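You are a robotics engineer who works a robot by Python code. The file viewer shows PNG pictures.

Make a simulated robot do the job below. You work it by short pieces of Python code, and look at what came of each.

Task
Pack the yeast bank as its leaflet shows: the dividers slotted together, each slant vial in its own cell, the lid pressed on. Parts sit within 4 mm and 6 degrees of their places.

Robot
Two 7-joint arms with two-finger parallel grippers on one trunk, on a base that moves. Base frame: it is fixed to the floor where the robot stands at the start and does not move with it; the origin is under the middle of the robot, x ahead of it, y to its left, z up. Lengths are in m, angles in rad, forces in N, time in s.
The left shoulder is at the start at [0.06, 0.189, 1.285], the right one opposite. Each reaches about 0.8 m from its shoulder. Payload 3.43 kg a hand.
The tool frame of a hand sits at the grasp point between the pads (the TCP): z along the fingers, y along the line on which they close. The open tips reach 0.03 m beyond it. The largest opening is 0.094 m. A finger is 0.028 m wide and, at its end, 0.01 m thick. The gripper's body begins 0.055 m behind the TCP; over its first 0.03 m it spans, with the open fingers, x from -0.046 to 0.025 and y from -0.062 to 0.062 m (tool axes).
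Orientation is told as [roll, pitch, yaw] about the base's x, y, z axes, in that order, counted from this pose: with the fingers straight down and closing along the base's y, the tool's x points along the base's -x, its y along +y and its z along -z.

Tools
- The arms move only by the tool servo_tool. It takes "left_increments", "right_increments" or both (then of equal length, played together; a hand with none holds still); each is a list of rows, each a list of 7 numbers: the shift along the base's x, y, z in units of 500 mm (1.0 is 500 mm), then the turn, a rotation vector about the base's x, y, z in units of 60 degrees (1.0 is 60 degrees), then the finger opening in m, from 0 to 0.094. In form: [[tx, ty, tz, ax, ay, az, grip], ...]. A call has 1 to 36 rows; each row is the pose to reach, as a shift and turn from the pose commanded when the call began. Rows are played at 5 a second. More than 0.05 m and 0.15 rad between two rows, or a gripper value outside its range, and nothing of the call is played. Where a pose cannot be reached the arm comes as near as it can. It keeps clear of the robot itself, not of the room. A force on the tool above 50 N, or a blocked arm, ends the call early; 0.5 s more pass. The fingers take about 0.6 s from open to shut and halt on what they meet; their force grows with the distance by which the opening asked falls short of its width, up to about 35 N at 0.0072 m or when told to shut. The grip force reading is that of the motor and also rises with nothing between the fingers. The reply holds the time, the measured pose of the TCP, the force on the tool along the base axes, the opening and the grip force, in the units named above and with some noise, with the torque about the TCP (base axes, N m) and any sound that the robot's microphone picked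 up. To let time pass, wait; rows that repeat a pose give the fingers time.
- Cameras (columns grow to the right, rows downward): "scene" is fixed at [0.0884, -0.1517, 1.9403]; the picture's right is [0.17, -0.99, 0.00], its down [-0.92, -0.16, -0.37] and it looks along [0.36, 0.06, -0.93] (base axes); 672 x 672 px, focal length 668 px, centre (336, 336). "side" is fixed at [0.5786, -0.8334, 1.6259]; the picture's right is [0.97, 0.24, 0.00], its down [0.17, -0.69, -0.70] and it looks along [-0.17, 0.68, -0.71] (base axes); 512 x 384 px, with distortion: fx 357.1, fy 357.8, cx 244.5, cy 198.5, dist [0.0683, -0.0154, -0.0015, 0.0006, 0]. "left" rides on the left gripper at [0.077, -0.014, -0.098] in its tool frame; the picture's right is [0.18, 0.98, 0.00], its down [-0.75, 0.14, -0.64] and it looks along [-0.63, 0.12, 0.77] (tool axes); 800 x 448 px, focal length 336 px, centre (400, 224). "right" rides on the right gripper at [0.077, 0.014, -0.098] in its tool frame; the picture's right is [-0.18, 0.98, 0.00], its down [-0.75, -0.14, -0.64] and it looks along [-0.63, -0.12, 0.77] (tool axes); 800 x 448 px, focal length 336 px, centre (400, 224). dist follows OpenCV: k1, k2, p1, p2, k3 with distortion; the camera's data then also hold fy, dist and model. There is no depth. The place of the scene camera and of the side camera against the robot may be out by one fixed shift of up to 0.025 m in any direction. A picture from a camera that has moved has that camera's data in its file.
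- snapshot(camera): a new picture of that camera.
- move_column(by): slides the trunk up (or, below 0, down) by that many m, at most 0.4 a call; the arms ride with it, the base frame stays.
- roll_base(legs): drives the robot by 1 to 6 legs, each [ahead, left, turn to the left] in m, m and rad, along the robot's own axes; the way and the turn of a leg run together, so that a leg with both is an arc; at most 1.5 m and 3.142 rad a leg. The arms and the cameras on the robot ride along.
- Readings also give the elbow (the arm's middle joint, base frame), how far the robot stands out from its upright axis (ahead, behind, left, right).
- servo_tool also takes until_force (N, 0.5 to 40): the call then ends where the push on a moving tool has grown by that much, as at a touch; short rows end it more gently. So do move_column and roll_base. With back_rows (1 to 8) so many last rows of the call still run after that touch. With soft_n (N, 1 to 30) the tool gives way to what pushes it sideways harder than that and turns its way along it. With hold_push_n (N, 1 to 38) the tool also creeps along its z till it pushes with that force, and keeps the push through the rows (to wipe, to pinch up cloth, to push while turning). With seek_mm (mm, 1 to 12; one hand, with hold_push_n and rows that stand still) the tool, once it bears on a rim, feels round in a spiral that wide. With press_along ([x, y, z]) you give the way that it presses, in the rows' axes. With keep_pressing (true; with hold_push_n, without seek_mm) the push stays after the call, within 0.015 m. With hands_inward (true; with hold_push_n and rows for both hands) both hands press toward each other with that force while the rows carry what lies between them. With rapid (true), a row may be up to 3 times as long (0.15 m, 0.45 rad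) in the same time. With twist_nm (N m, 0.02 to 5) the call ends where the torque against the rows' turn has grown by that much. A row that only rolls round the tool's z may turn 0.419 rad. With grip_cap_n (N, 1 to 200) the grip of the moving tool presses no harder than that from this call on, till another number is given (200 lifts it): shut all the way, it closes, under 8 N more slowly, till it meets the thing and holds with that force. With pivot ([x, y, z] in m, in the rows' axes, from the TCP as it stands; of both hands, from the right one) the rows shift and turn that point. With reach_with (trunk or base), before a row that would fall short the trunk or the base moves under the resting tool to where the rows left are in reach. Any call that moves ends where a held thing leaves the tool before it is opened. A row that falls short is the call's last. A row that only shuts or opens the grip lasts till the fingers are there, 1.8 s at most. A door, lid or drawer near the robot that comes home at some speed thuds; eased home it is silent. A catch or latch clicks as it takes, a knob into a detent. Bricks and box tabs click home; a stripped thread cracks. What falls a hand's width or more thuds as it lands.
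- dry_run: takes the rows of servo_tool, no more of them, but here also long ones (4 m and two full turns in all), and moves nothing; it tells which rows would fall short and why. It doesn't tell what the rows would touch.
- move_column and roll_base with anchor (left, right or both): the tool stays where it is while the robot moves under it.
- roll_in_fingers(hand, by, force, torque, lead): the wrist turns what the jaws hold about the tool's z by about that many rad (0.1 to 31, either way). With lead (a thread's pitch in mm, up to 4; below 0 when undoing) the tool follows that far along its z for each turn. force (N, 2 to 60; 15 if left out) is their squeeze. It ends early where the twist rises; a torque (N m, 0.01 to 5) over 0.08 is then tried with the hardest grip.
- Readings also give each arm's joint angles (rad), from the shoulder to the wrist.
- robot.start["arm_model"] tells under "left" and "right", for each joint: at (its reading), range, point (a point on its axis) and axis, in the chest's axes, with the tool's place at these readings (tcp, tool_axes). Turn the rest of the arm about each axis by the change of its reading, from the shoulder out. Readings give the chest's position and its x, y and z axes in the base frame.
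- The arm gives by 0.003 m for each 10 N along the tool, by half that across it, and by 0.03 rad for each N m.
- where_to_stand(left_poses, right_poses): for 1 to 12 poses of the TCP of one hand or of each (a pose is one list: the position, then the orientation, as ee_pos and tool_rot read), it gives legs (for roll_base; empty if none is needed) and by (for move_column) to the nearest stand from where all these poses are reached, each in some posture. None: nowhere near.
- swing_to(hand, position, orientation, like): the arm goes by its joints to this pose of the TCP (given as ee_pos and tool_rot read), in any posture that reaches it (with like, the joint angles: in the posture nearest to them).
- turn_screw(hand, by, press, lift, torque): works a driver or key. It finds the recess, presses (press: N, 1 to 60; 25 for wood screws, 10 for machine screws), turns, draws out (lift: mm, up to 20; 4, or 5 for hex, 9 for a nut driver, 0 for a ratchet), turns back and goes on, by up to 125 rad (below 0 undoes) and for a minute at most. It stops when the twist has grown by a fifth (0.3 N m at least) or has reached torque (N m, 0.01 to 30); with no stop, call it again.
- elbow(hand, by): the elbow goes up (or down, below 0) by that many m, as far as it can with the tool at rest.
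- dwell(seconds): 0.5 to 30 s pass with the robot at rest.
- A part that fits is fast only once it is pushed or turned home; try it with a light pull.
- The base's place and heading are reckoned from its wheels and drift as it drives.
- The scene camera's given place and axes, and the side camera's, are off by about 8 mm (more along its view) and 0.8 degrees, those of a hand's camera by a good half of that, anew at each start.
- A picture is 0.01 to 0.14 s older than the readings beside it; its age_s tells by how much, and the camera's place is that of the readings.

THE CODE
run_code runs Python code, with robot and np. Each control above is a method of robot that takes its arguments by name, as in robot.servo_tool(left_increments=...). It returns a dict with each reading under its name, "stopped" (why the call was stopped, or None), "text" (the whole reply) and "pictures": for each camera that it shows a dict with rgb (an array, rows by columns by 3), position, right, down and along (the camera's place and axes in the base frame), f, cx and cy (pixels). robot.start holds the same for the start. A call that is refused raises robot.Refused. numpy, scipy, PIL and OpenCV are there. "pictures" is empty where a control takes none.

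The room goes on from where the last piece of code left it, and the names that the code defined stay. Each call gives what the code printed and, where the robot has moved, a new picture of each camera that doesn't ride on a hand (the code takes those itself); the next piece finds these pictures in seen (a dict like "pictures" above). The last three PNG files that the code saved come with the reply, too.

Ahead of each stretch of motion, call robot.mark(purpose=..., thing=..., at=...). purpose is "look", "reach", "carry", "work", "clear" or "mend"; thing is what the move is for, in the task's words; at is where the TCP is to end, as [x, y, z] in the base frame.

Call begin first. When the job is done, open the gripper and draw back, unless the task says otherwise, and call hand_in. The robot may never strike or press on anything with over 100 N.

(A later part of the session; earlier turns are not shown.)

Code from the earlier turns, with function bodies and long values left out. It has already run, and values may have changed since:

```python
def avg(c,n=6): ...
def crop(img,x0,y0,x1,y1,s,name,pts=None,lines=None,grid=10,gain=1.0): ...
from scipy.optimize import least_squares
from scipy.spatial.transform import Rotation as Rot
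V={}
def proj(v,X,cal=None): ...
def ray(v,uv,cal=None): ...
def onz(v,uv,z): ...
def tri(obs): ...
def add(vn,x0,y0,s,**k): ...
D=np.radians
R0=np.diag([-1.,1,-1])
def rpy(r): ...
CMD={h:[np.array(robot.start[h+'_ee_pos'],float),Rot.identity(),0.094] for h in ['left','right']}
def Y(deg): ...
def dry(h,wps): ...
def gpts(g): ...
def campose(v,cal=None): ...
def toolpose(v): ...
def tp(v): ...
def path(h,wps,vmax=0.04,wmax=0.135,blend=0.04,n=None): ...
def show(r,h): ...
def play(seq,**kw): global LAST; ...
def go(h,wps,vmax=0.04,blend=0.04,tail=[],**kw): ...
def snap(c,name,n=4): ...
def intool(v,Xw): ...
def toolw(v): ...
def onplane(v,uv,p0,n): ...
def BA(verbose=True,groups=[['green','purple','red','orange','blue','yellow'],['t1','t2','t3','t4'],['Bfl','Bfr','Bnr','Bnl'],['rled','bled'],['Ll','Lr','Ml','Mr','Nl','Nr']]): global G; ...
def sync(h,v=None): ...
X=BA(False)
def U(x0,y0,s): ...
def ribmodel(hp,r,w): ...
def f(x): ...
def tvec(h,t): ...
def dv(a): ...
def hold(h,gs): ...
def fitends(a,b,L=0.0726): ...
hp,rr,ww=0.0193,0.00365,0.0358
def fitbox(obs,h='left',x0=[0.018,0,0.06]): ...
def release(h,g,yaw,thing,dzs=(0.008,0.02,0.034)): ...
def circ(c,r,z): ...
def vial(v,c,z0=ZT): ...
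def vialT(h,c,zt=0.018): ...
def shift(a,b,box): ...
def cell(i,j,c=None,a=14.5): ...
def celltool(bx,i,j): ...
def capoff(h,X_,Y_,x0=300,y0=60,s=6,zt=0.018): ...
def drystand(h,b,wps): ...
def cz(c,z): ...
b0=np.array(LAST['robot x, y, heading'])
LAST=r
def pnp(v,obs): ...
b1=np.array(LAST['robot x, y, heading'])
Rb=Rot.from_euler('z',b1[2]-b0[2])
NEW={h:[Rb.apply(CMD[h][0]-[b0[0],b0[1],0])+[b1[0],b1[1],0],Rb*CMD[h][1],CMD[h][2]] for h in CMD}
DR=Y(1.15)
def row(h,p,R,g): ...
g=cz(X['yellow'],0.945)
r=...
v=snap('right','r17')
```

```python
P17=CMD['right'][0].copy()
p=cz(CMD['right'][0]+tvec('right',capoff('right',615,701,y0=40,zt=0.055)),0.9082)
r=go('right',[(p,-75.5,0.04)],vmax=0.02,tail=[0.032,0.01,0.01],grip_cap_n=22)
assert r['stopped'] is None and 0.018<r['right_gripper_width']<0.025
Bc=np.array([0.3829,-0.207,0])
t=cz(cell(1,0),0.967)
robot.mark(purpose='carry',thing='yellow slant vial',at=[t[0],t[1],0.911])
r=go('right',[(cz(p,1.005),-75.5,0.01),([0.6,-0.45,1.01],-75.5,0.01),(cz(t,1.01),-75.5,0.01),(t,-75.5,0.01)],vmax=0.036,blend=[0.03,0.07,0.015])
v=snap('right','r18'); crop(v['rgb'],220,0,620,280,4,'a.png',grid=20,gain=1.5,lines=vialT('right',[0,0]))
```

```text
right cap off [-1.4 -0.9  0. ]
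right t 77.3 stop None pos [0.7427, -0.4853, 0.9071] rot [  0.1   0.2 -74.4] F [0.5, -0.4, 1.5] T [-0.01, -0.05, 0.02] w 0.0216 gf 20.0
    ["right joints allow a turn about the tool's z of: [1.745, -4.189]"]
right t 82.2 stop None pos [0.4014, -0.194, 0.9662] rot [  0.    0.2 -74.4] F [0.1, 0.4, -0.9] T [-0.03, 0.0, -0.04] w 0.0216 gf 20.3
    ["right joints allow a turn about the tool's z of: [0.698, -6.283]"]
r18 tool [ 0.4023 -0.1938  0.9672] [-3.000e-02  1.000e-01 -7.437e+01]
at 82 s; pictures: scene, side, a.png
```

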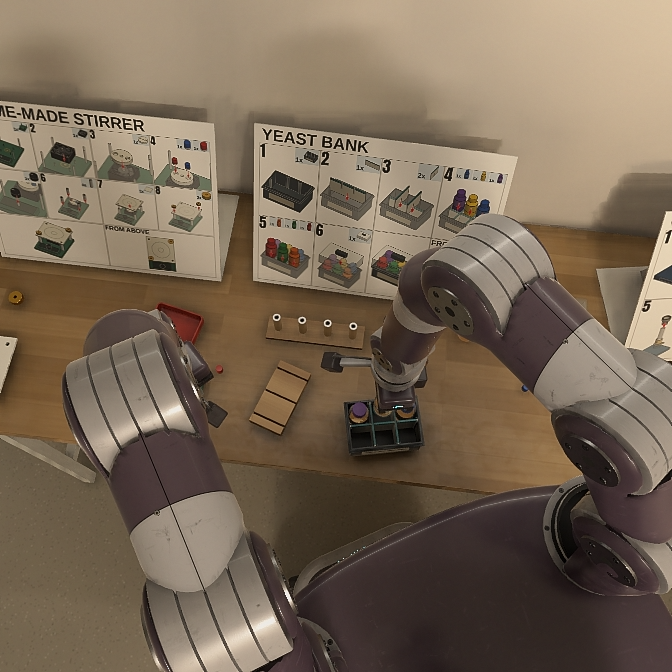

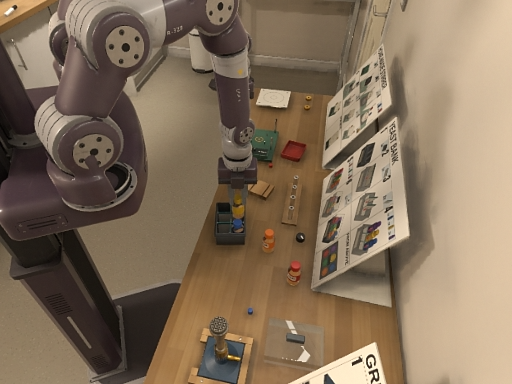

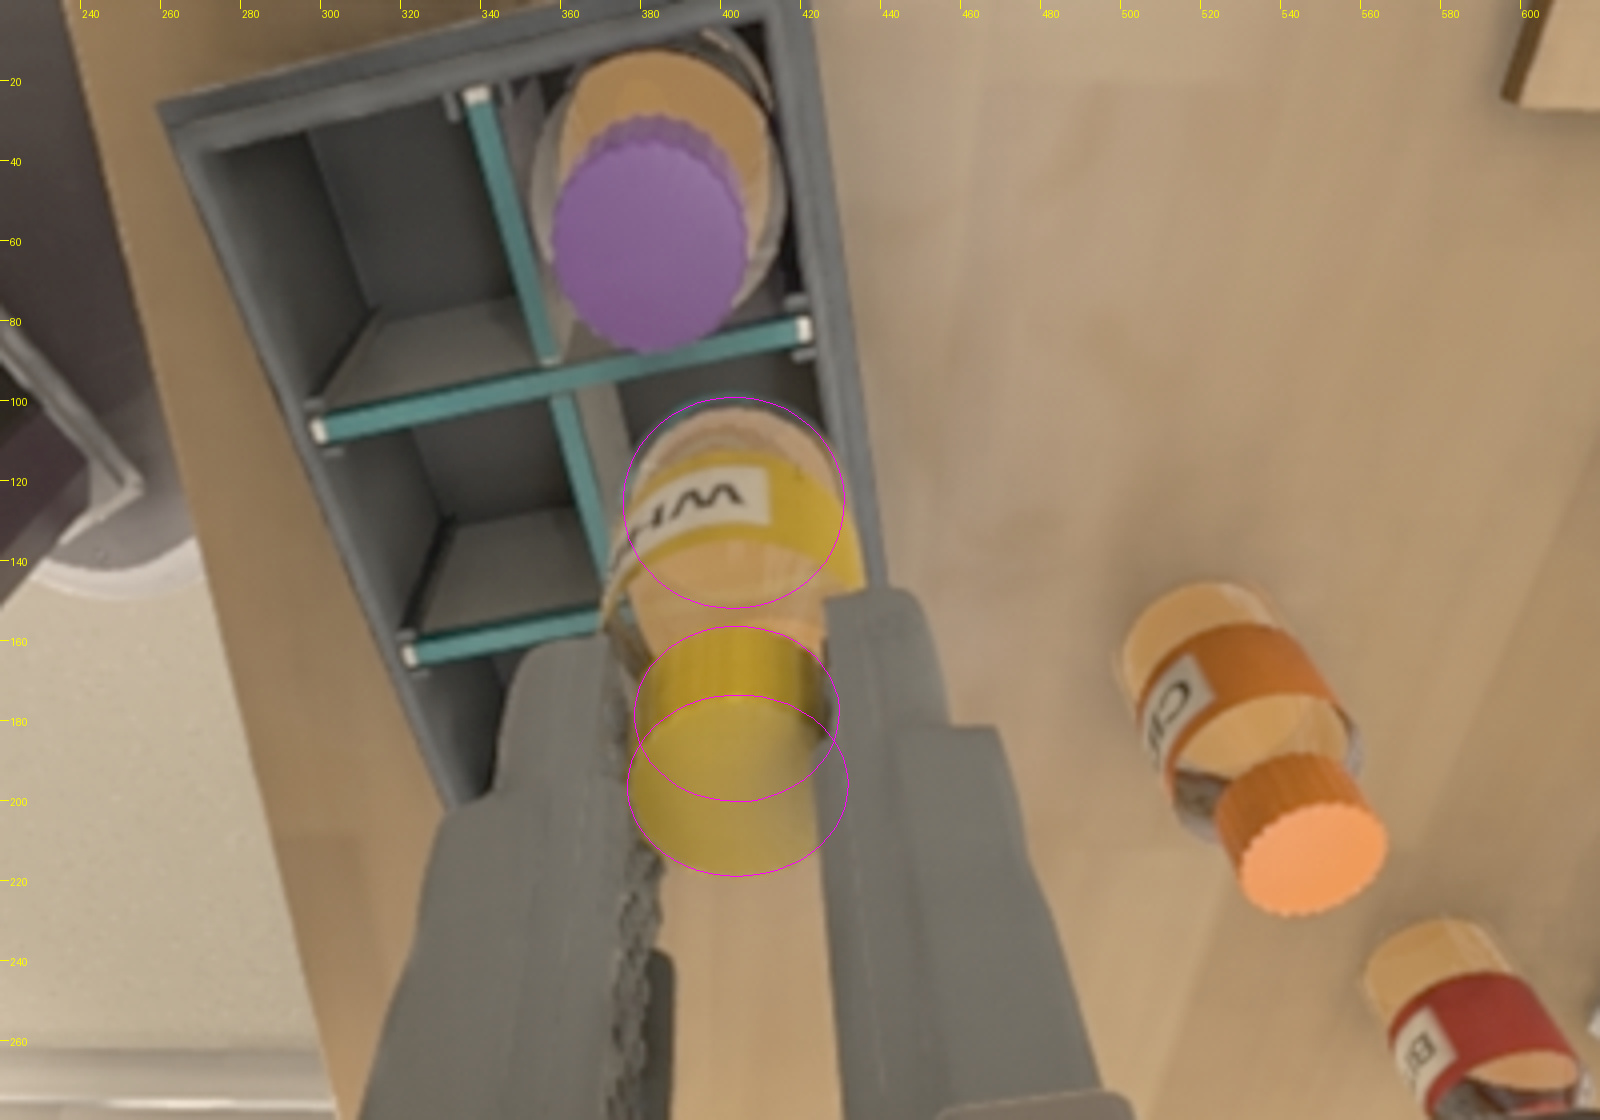

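```python
u=U(220,0,4)
bx=fitbox([((hp+ww,-rr),u(452,107)),((hp+ww,rr),u(505,95)),((hp+rr,ww),u(796,301)),((hp-rr,ww),u(804,355)),((hp+rr,-ww),u(314,405)),((hp-rr,-ww),u(333,452)),((-hp+rr,-ww),u(406,635)),((-hp-rr,-ww),u(420,672))],h='right',x0=[0.0,-0.02,0.09])
d=Rot.from_rotvec(bx[3:]).apply([0,0.0194,0])+bx[:3]; print(d*1000); d[2]=0
assert np.linalg.norm(d)<0.004
p=CMD['right'][0]+tvec('right',d*0.9)
r=go('right',[(p+[0,0,-0.004],-75.5,0.01),(cz(p,0.906),-75.5,0.01)],vmax=0.005,blend=0.002,until_force=4)
v=snap('right','r19'); crop(v['rgb'],220,0,620,280,4,'a.png',grid=20,gain=1.5,lines=vialT('right',[0,0]))
PY=p.copy(); print(p,t)
```

```text
box in tool [ -0.46 -22.34 100.65] [-0.1   0.02 -0.79] [-0.2  0.3  0.2 -0.  -0.   0.1  0.1 -0.3 -0.  -0.2 -0.   0.  -0.2 -0.1
  0.1  0.2 -0.1  0. ]
[ -0.19297529  -2.93871202 100.61098503]
right t 85.7 stop stopped in row 15 (right hand): the force on the tool changed by as much as was asked; the commanded pose now lies on the row's line, as far along as the tool got pos [0.3982, -0.1942, 0.9112] rot [  0.    0.2 -74.4] F [0.4, -0.2, -0.2] T [0.04, -0.01, 0.0] w 0.0216 gf 20.4
    ["right joints allow a turn about the tool's z of: [3.491, -6.283]", "stopped in row 15 (right hand): the force on the tool changed by as much as was asked; the commanded pose now lies on the row's line, as far along as the tool got"]
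r19 tool [ 0.3985 -0.1945  0.9117] [  0.     0.16 -74.43]
[ 0.39916495 -0.20297299  0.967     ] [ 0.40168206 -0.20214263  0.967     ]
at 86 s; pictures: scene, side, a.png
```

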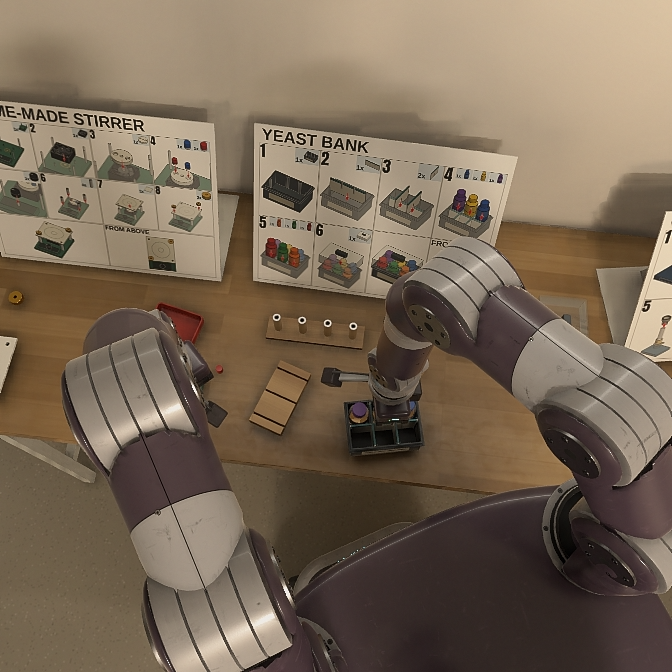

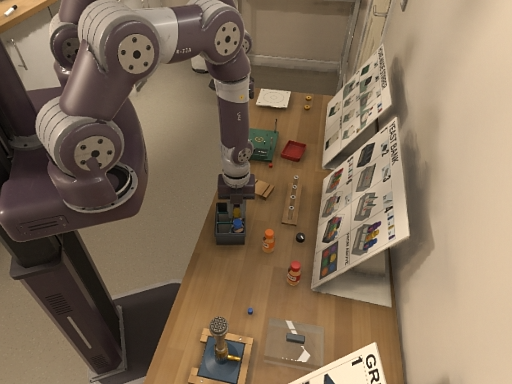

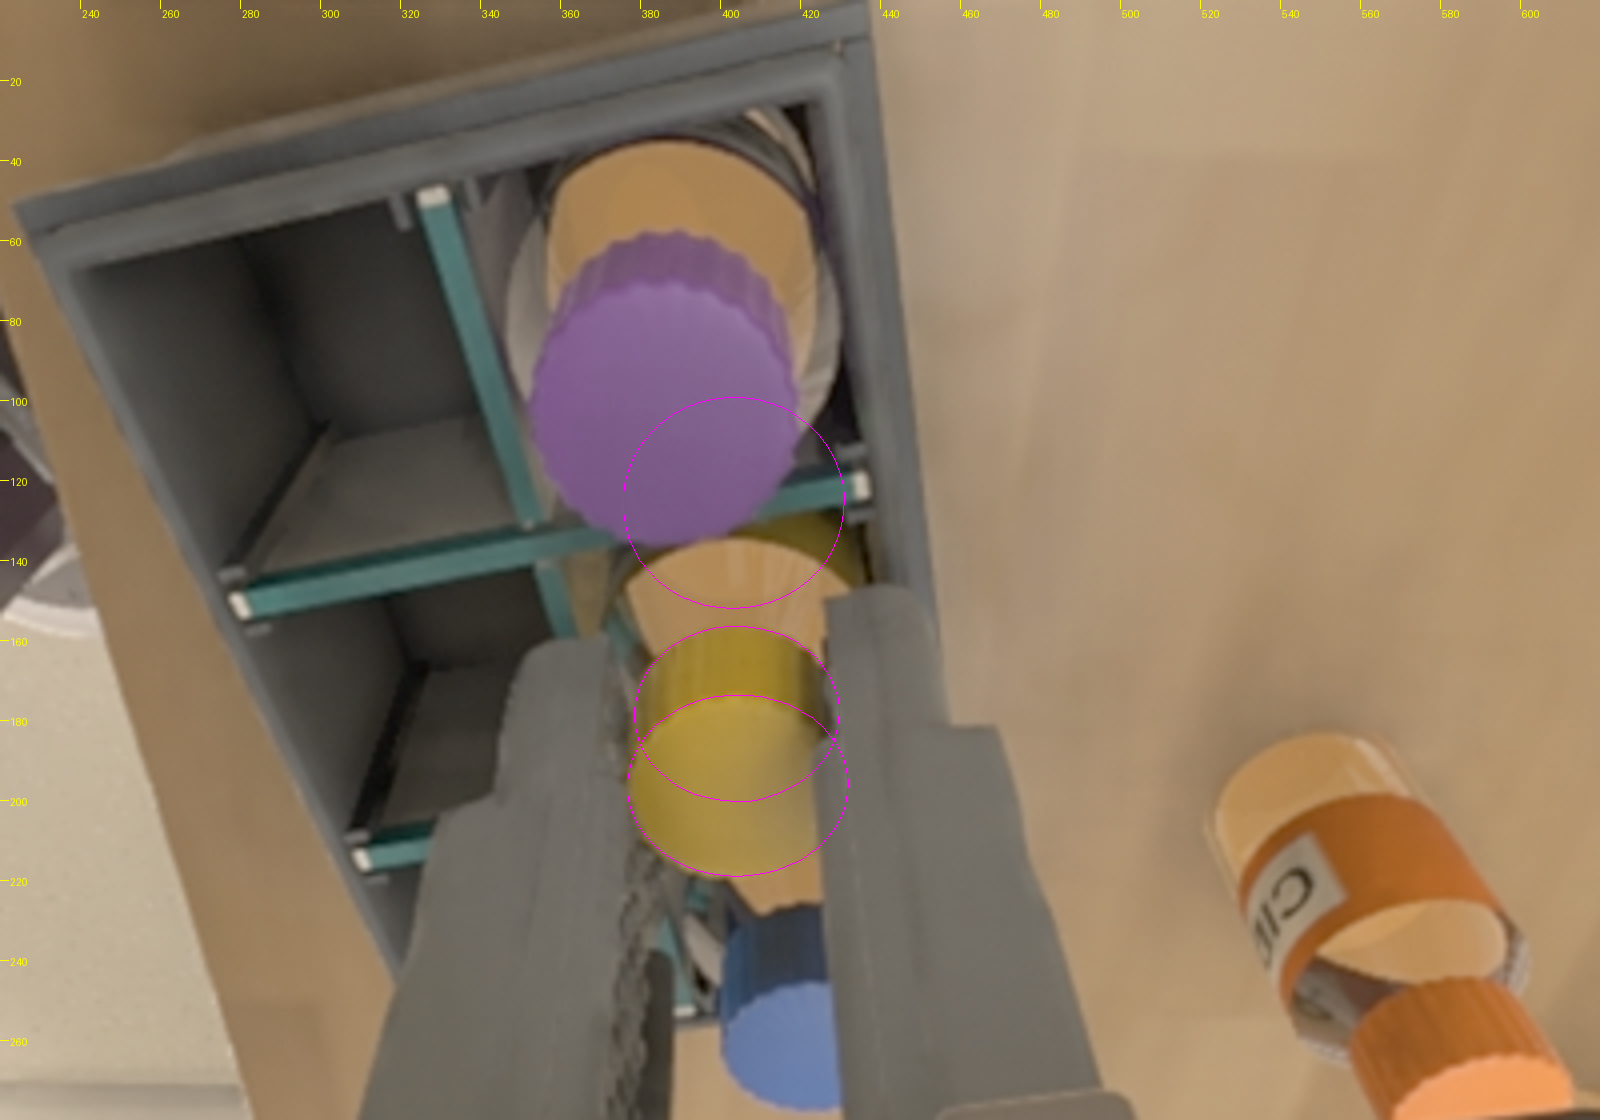

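```python
CMD['right'][0]=cz(PY,0.9115)
release('right',0.034,-75.5,'yellow slant vial',dzs=(0.008,0.02,0.032)); p=CMD['right'][0].copy()
g=cz(X['orange']+[-0.0008,-0.0008,0],0.9082)
robot.mark(purpose='reach',thing='orange slant vial',at=list(g))
r=go('right',[(cz(p,0.955),-70,0.034),(cz(g,0.955),10,0.044),(g,15,0.044)],vmax=0.025,blend=0.015)
v=snap('right','r20'); crop(v['rgb'],300,60,520,260,6,'a.png',grid=20,lines=vialT('right',[0,0]))
```

```text
right t 87.4 stop None pos [0.3983, -0.1949, 0.9425] rot [  0.1   0.2 -74.4] F [-1.3, -1.1, 0.1] T [-0.02, -0.01, -0.03] w 0.0334 gf 0.0
    ["right joints allow a turn about the tool's z of: [3.491, -6.283]"]
right t 90.9 stop None pos [0.5012, -0.2414, 0.908] rot [ 0.   0.3 16.2] F [0.6, 0.3, 0.1] T [0.0, -0.01, 0.03] w 0.0424 gf 0.0
    ["right joints allow a turn about the tool's z of: [2.618, -3.316]"]
r20 tool [ 0.5023 -0.241   0.907 ] [ 0.05  0.17 16.29]
at 91 s; pictures: scene, side, a.png
```

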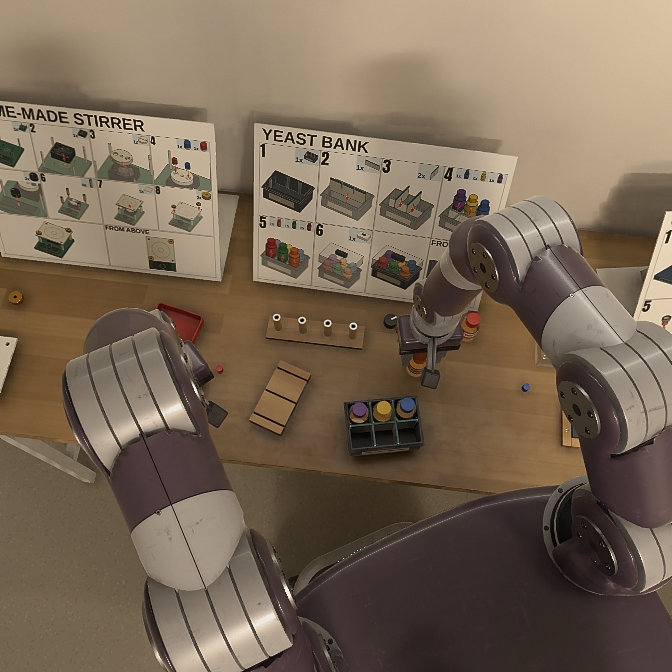

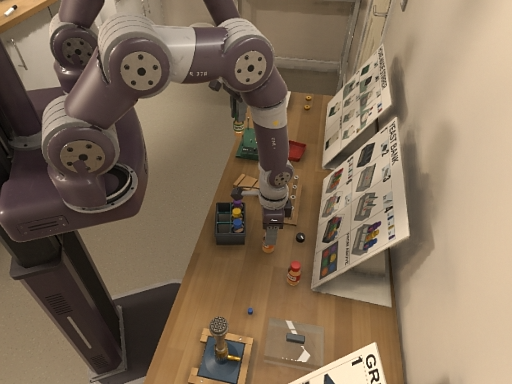

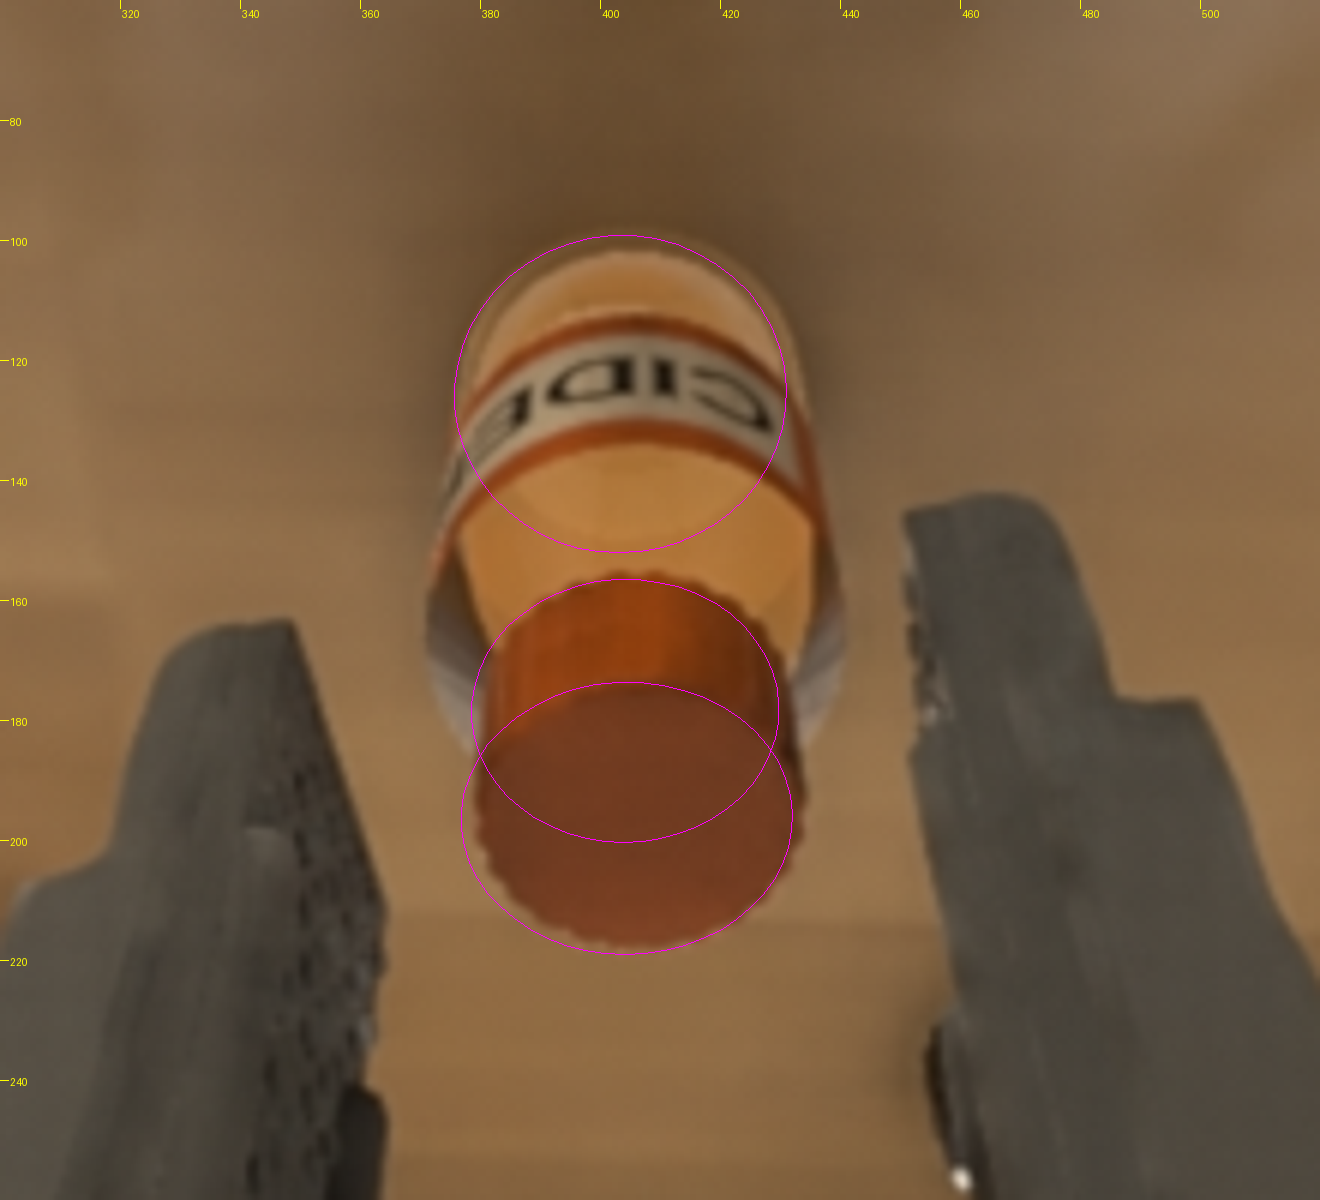

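```python
p=CMD['right'][0]+tvec('right',capoff('right',639,811))
r=play({'right':[(p,Y(15),g) for g in (0.032,0.01,0.01)]},grip_cap_n=22)
assert r['stopped'] is None and 0.018<r['right_gripper_width']<0.025
BcR=cz(PY,0)-0.0194*dv(15)+[0.0006,0.0005,0]
t=cz(cell(-1,-1,BcR,15),0.967)
robot.mark(purpose='carry',thing='orange slant vial',at=[t[0],t[1],0.911])
r=go('right',[(cz(p,1.008),15,0.01),(cz(t,1.008),15,0.01),(t,15,0.01)],vmax=0.028,blend=[0.035,0.018])
v=snap('right','r21'); crop(v['rgb'],250,0,650,280,4,'a.png',grid=20,gain=1.5,lines=vialT('right',[0,0]))
```

```text
right cap off [0.5 0.9 0. ]
right t 92.5 stop None pos [0.5011, -0.2408, 0.9073] rot [-0.1  0.1 16.4] F [0.3, -0.4, 0.0] T [0.01, -0.01, 0.01] w 0.0221 gf 19.3
    ["right joints allow a turn about the tool's z of: [2.618, -3.316]"]
right t 95.1 stop None pos [0.3701, -0.2434, 0.9676] rot [-0.1  0.1 16.4] F [-0.6, -0.5, -0.5] T [0.01, -0.01, -0.01] w 0.0221 gf 20.2
    ["right joints allow a turn about the tool's z of: [5.236, -6.283]"]
r21 tool [ 0.3715 -0.2418  0.9673] [-0.12  0.09 16.27]
at 95 s; pictures: scene, side, a.png
```

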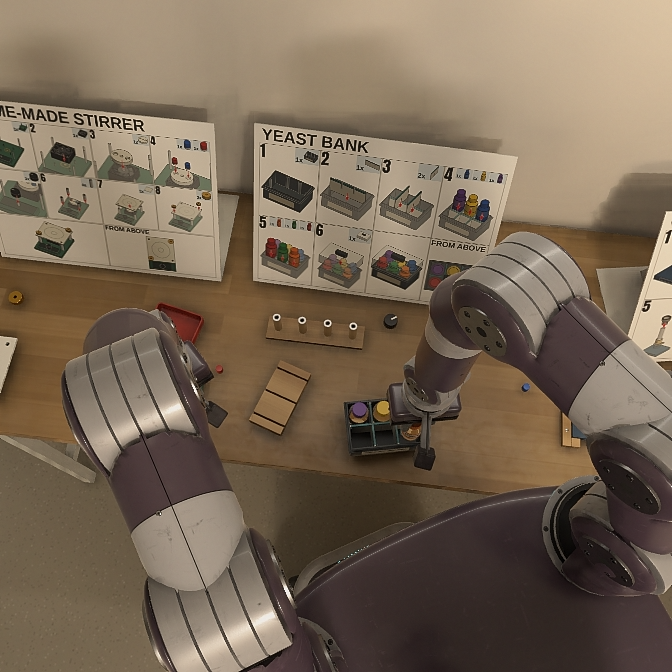

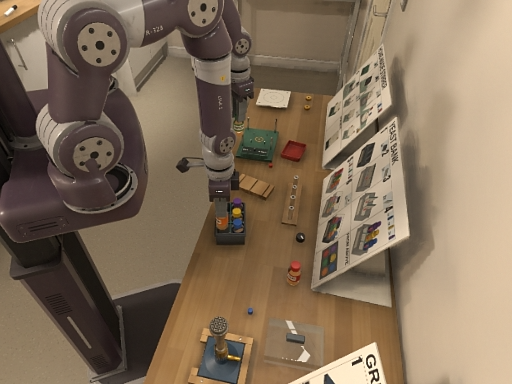

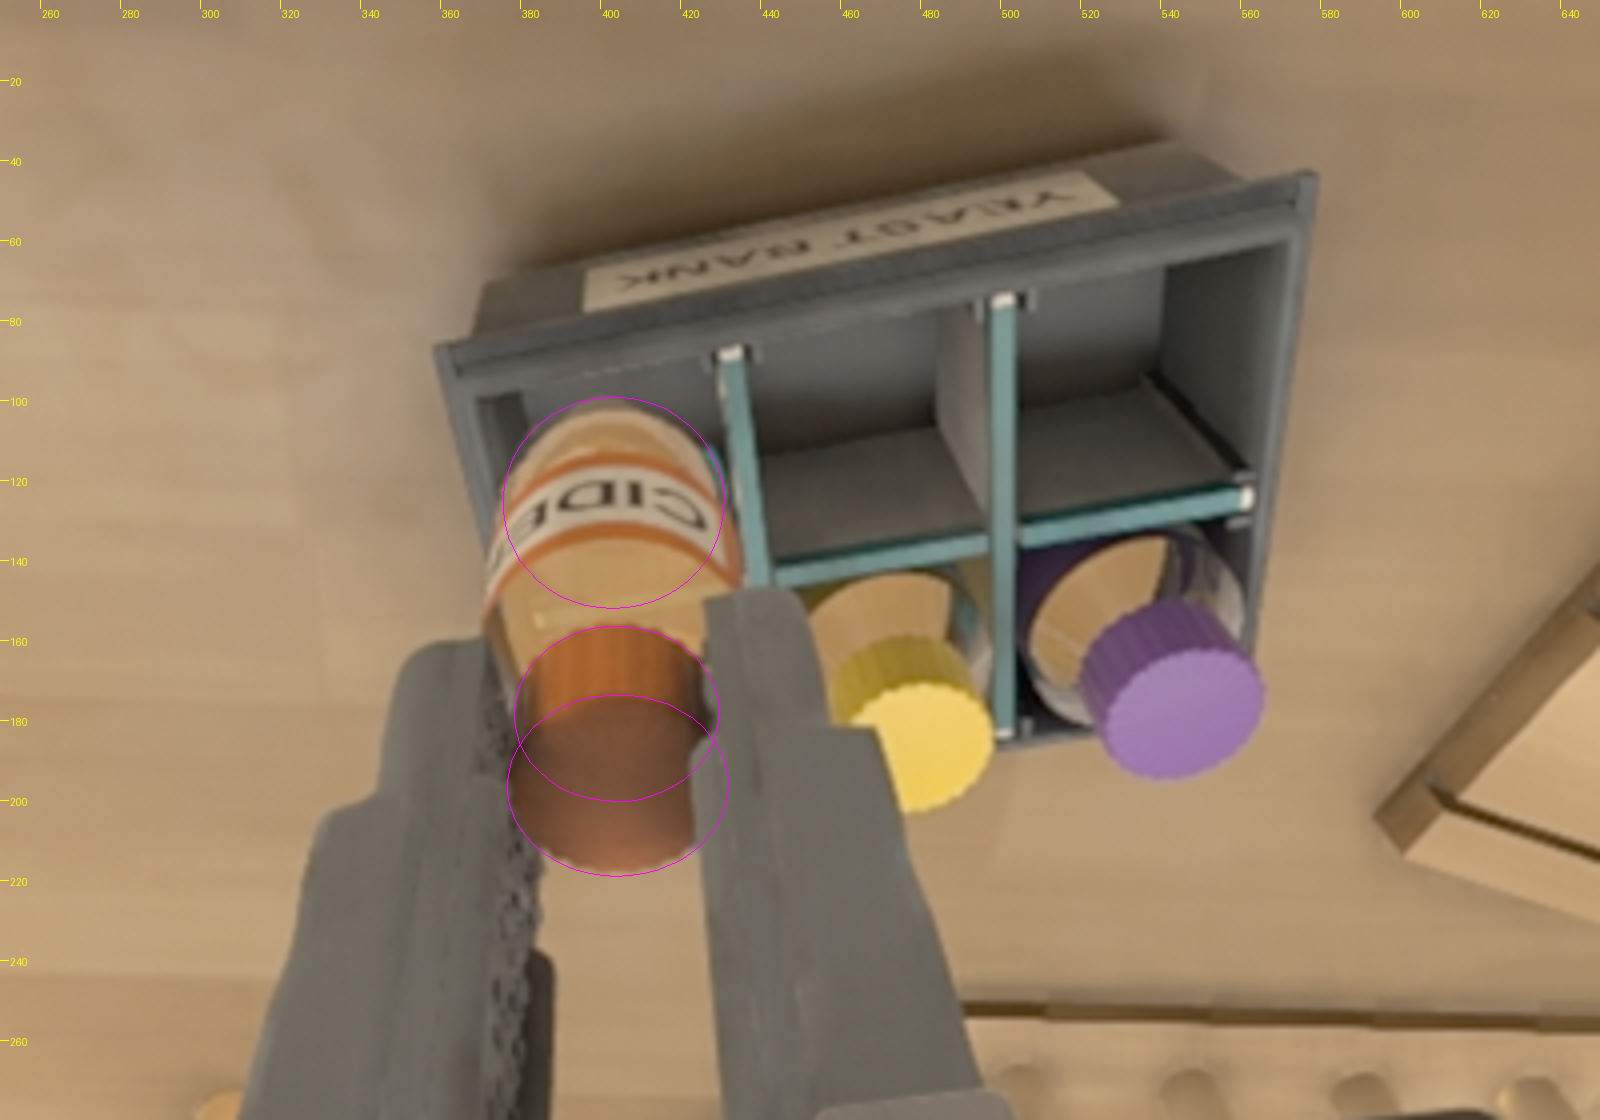

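```python
u=U(250,0,4)
bx=fitbox([((ww,-hp-rr),u(708,364)),((ww,-hp+rr),u(758,353)),((ww,hp-rr),u(978,308)),((ww,hp+rr),u(1030,298)),((rr,hp+ww),u(1244,475)),((-rr,hp+ww),u(1238,522)),((-ww,hp+rr),u(1026,727)),((0,-0.0555),u(540,620)),((0.0363,-hp),u(731,353)),((0.0363,hp),u(1003,300))],h='right',x0=[-0.018,0.04,0.09])
d=celltool(bx,-1,-1)-[0.0003,0,0]; print(d*1000); d[2]=0
assert np.linalg.norm(d)<0.004
p=CMD['right'][0]+tvec('right',d*0.9)
r=go('right',[(p+[0,0,-0.004],15,0.01),(cz(p,0.906),15,0.01)],vmax=0.005,blend=0.002,until_force=4)
v=snap('right','r22'); crop(v['rgb'],250,0,650,280,4,'a.png',grid=20,gain=1.5)
PO=p.copy(); print(p,t)
assert r['right_ee_pos'][2]<0.9135
CMD['right'][0]=cz(PO,0.9115)
release('right',0.034,15,'orange slant vial',dzs=(0.008,0.02,0.032)); p=CMD['right'][0].copy()
g=cz(X['red']+[-0.001,-0.0003,0],0.9082)
robot.mark(purpose='reach',thing='red slant vial',at=list(g))
r=go('right',[(cz(p,0.96),15,0.034),(cz(g,0.96),15,0.044),(g,15,0.044)],vmax=0.032,blend=0.02)
v=snap('right','r23'); crop(v['rgb'],300,60,520,260,6,'b.png',grid=20,lines=vialT('right',[0,0]))
```

```text
box in tool [-22.29  39.23 101.81] [ 0.09 -0.33 -0.08] [-0.3 -0.5 -0.3 -0.2 -0.   0.3  0.2  0.3 -0.1  0.2  0.1 -0.4  0.  -0.2
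  0.1  0.   0.1  0.2  0.3  0.1  0.1 -0.3]
[ -3.23580439   0.60458478 101.85784231]
right t 98.5 stop stopped in row 15 (right hand): the force on the tool changed by as much as was asked; the commanded pose now lies on the row's line, as far along as the tool got pos [0.3752, -0.2415, 0.9128] rot [-0.1  0.1 16.4] F [0.1, 0.2, -1.2] T [-0.01, -0.01, -0.02] w 0.0221 gf 19.4
    ["right joints allow a turn about the tool's z of: [5.236, -6.283]", "stopped in row 15 (right hand): the force on the tool changed by as much as was asked; the commanded pose now lies on the row's line, as far along as the tool got"]
r22 tool [ 0.3752 -0.2408  0.913 ] [-0.1   0.06 16.23]
[ 0.37494961 -0.24852058  0.967     ] [ 0.37227745 -0.2497999   0.967     ]
right t 100.1 stop None pos [0.3753, -0.2409, 0.9438] rot [-0.1  0.1 16.4] F [-0.7, -0.7, -0.8] T [0.01, 0.0, 0.01] w 0.0339 gf 0.0
    ["right joints allow a turn about the tool's z of: [5.236, -6.283]"]
right t 103.4 stop None pos [0.5838, -0.3211, 0.9088] rot [-0.1  0.1 16.4] F [-0.3, -0.1, 0.3] T [0.0, 0.01, -0.01] w 0.0434 gf 0.1
    ["right joints allow a turn about the tool's z of: [2.967, -2.967]"]
r23 tool [ 0.5845 -0.3229  0.9079] [-0.13  0.12 16.44]
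at 103 s; pictures: scene, side, a.png, b.png
```

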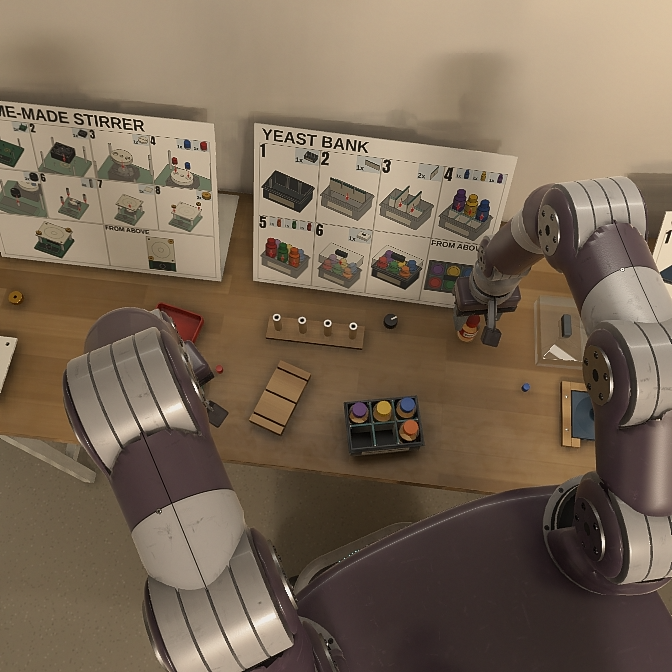

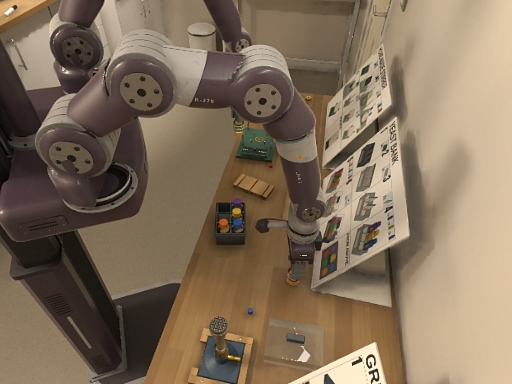

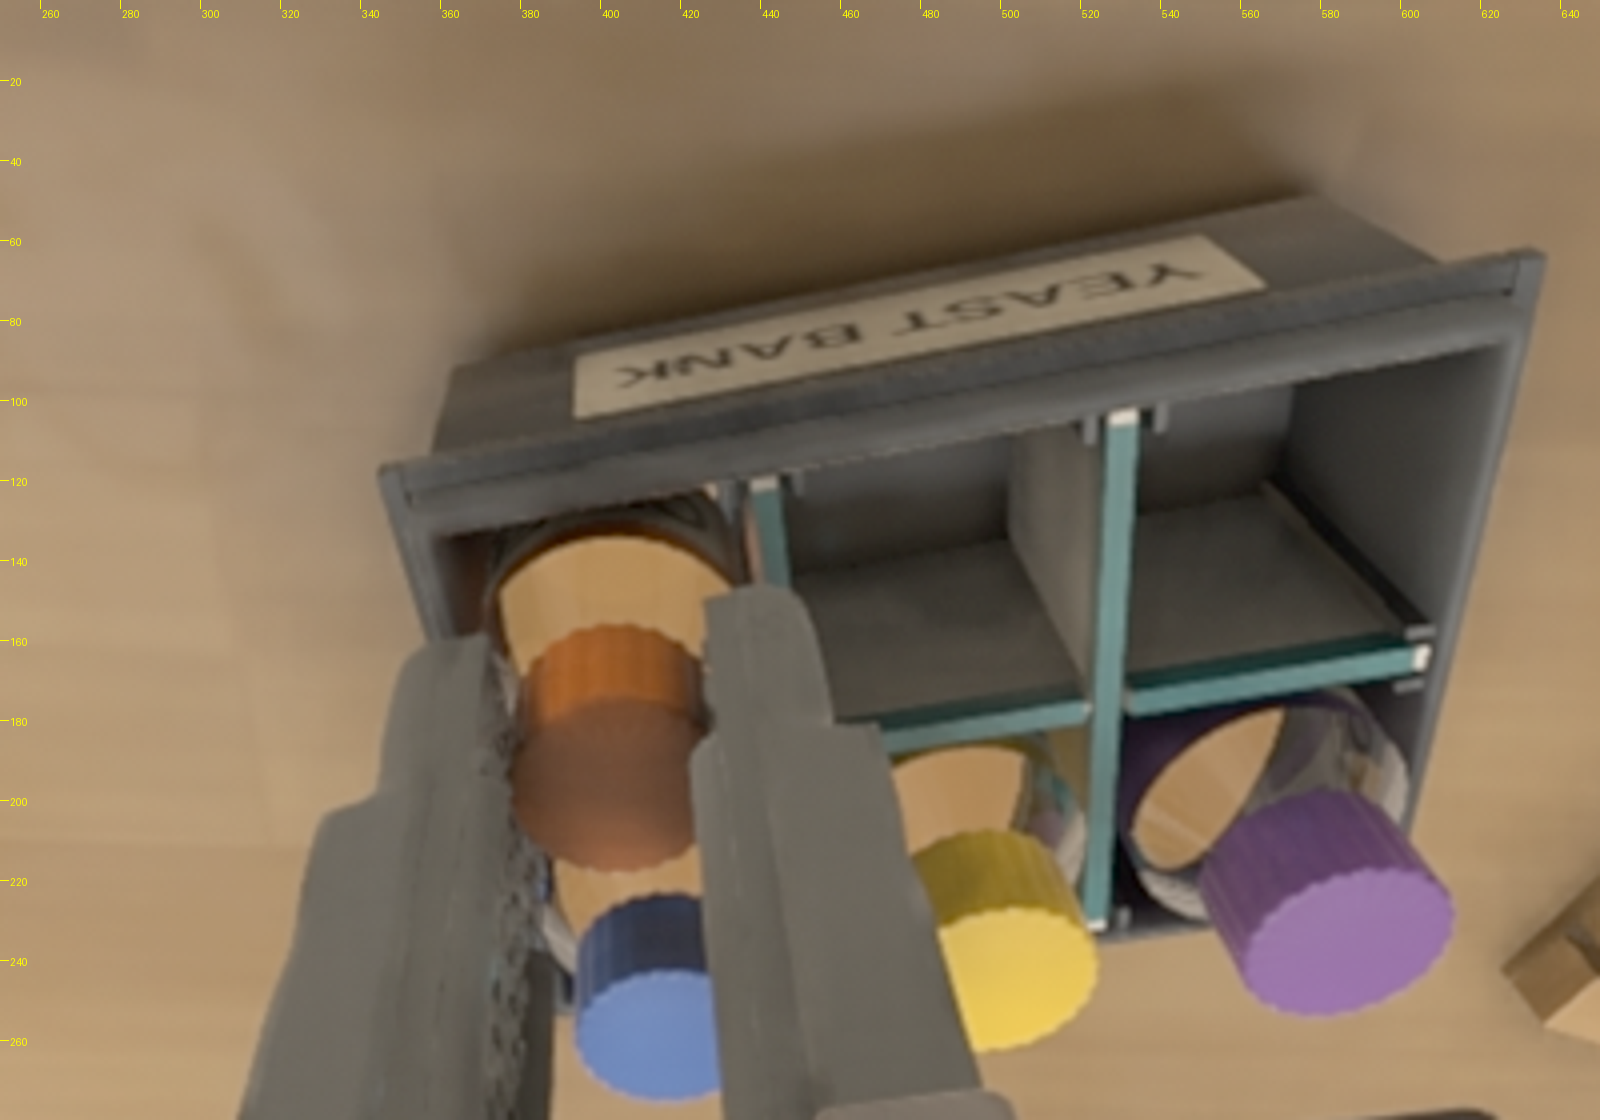

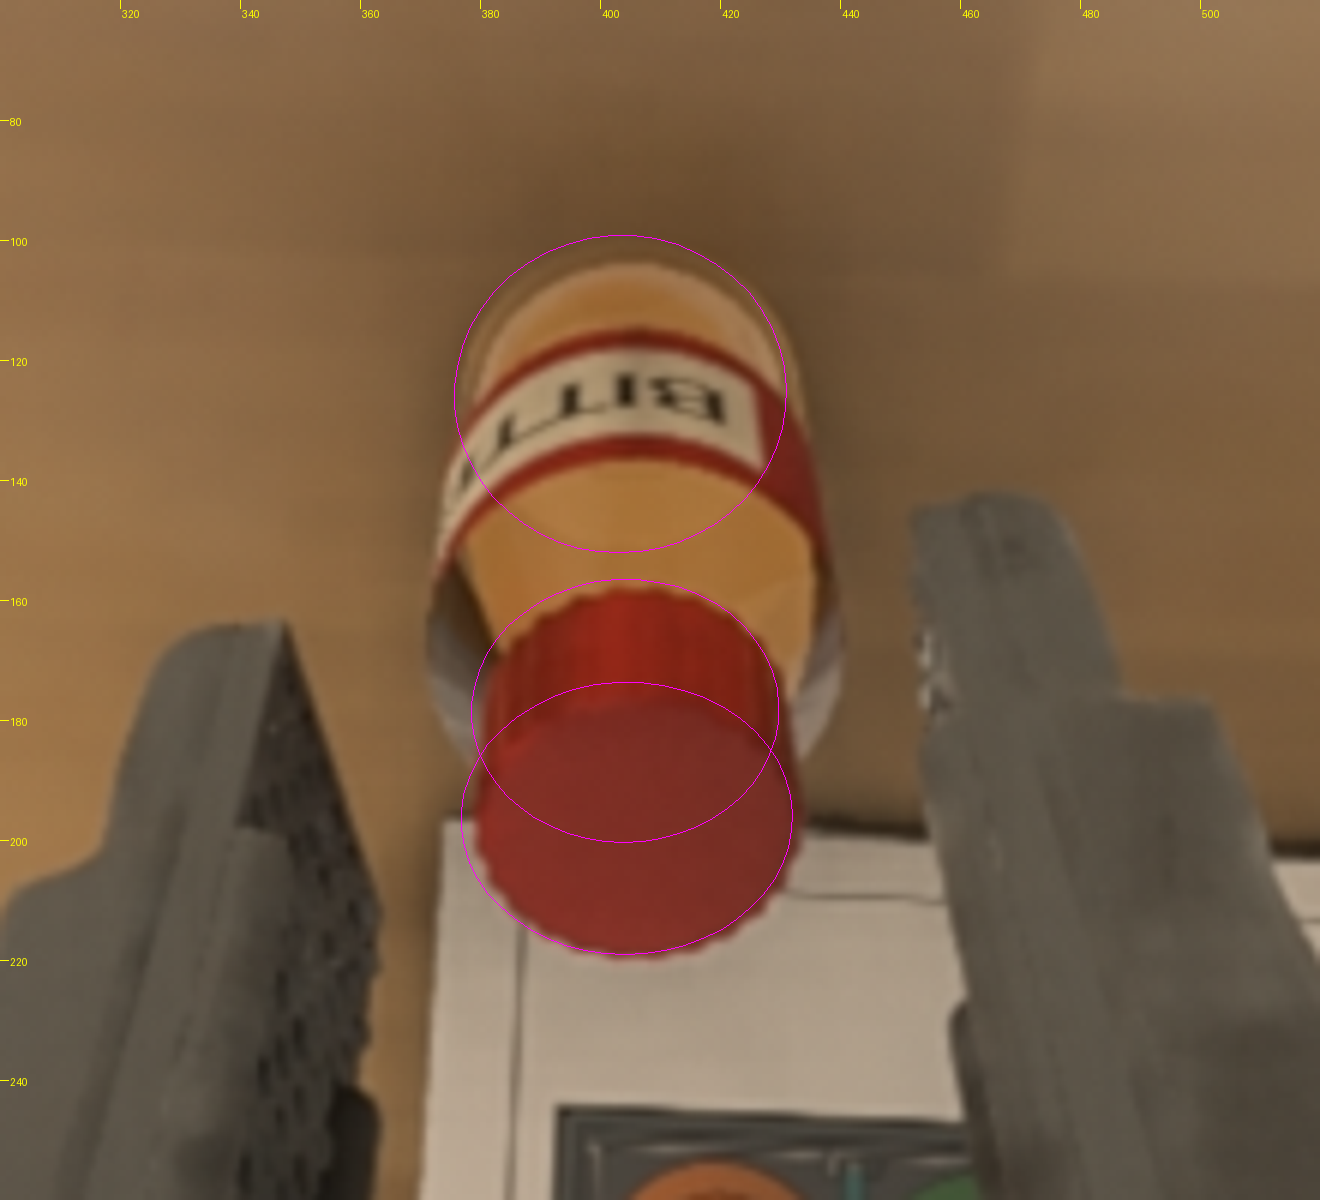

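```python
p=CMD['right'][0]+tvec('right',capoff('right',639,825))
r=play({'right':[(p,Y(15),g) for g in (0.032,0.01,0.01)]},grip_cap_n=22)
assert r['stopped'] is None and 0.018<r['right_gripper_width']<0.025
t=PO+0.0772*dv(105)
robot.mark(purpose='carry',thing='red slant vial',at=[t[0],t[1],0.911])
r=go('right',[(cz(p,1.008),15,0.01),(cz(t,1.008),15,0.01),(t,15,0.01)],vmax=0.03,blend=[0.035,0.018])
v=snap('right','r24'); crop(v['rgb'],150,20,550,300,4,'a.png',grid=20,gain=1.5,lines=vialT('right',[0,0]))
```

```text
right cap off [-0.7  0.7  0. ]
right t 104.9 stop None pos [0.5848, -0.3208, 0.9092] rot [-0.1  0.3 16.4] F [-0.3, -0.8, 0.7] T [-0.01, -0.01, 0.01] w 0.0221 gf 20.2
    ["right joints allow a turn about the tool's z of: [2.967, -2.967]"]
right t 109.0 stop None pos [0.3524, -0.1664, 0.9664] rot [-0.1  0.3 16.4] F [0.5, 0.0, -0.2] T [-0.01, 0.04, -0.02] w 0.0221 gf 20.5
    ["right joints allow a turn about the tool's z of: [2.094, -3.84]"]
r24 tool [ 0.3534 -0.1669  0.9679] [-0.11  0.3  16.37]
at 109 s; pictures: scene, side, a.png
```

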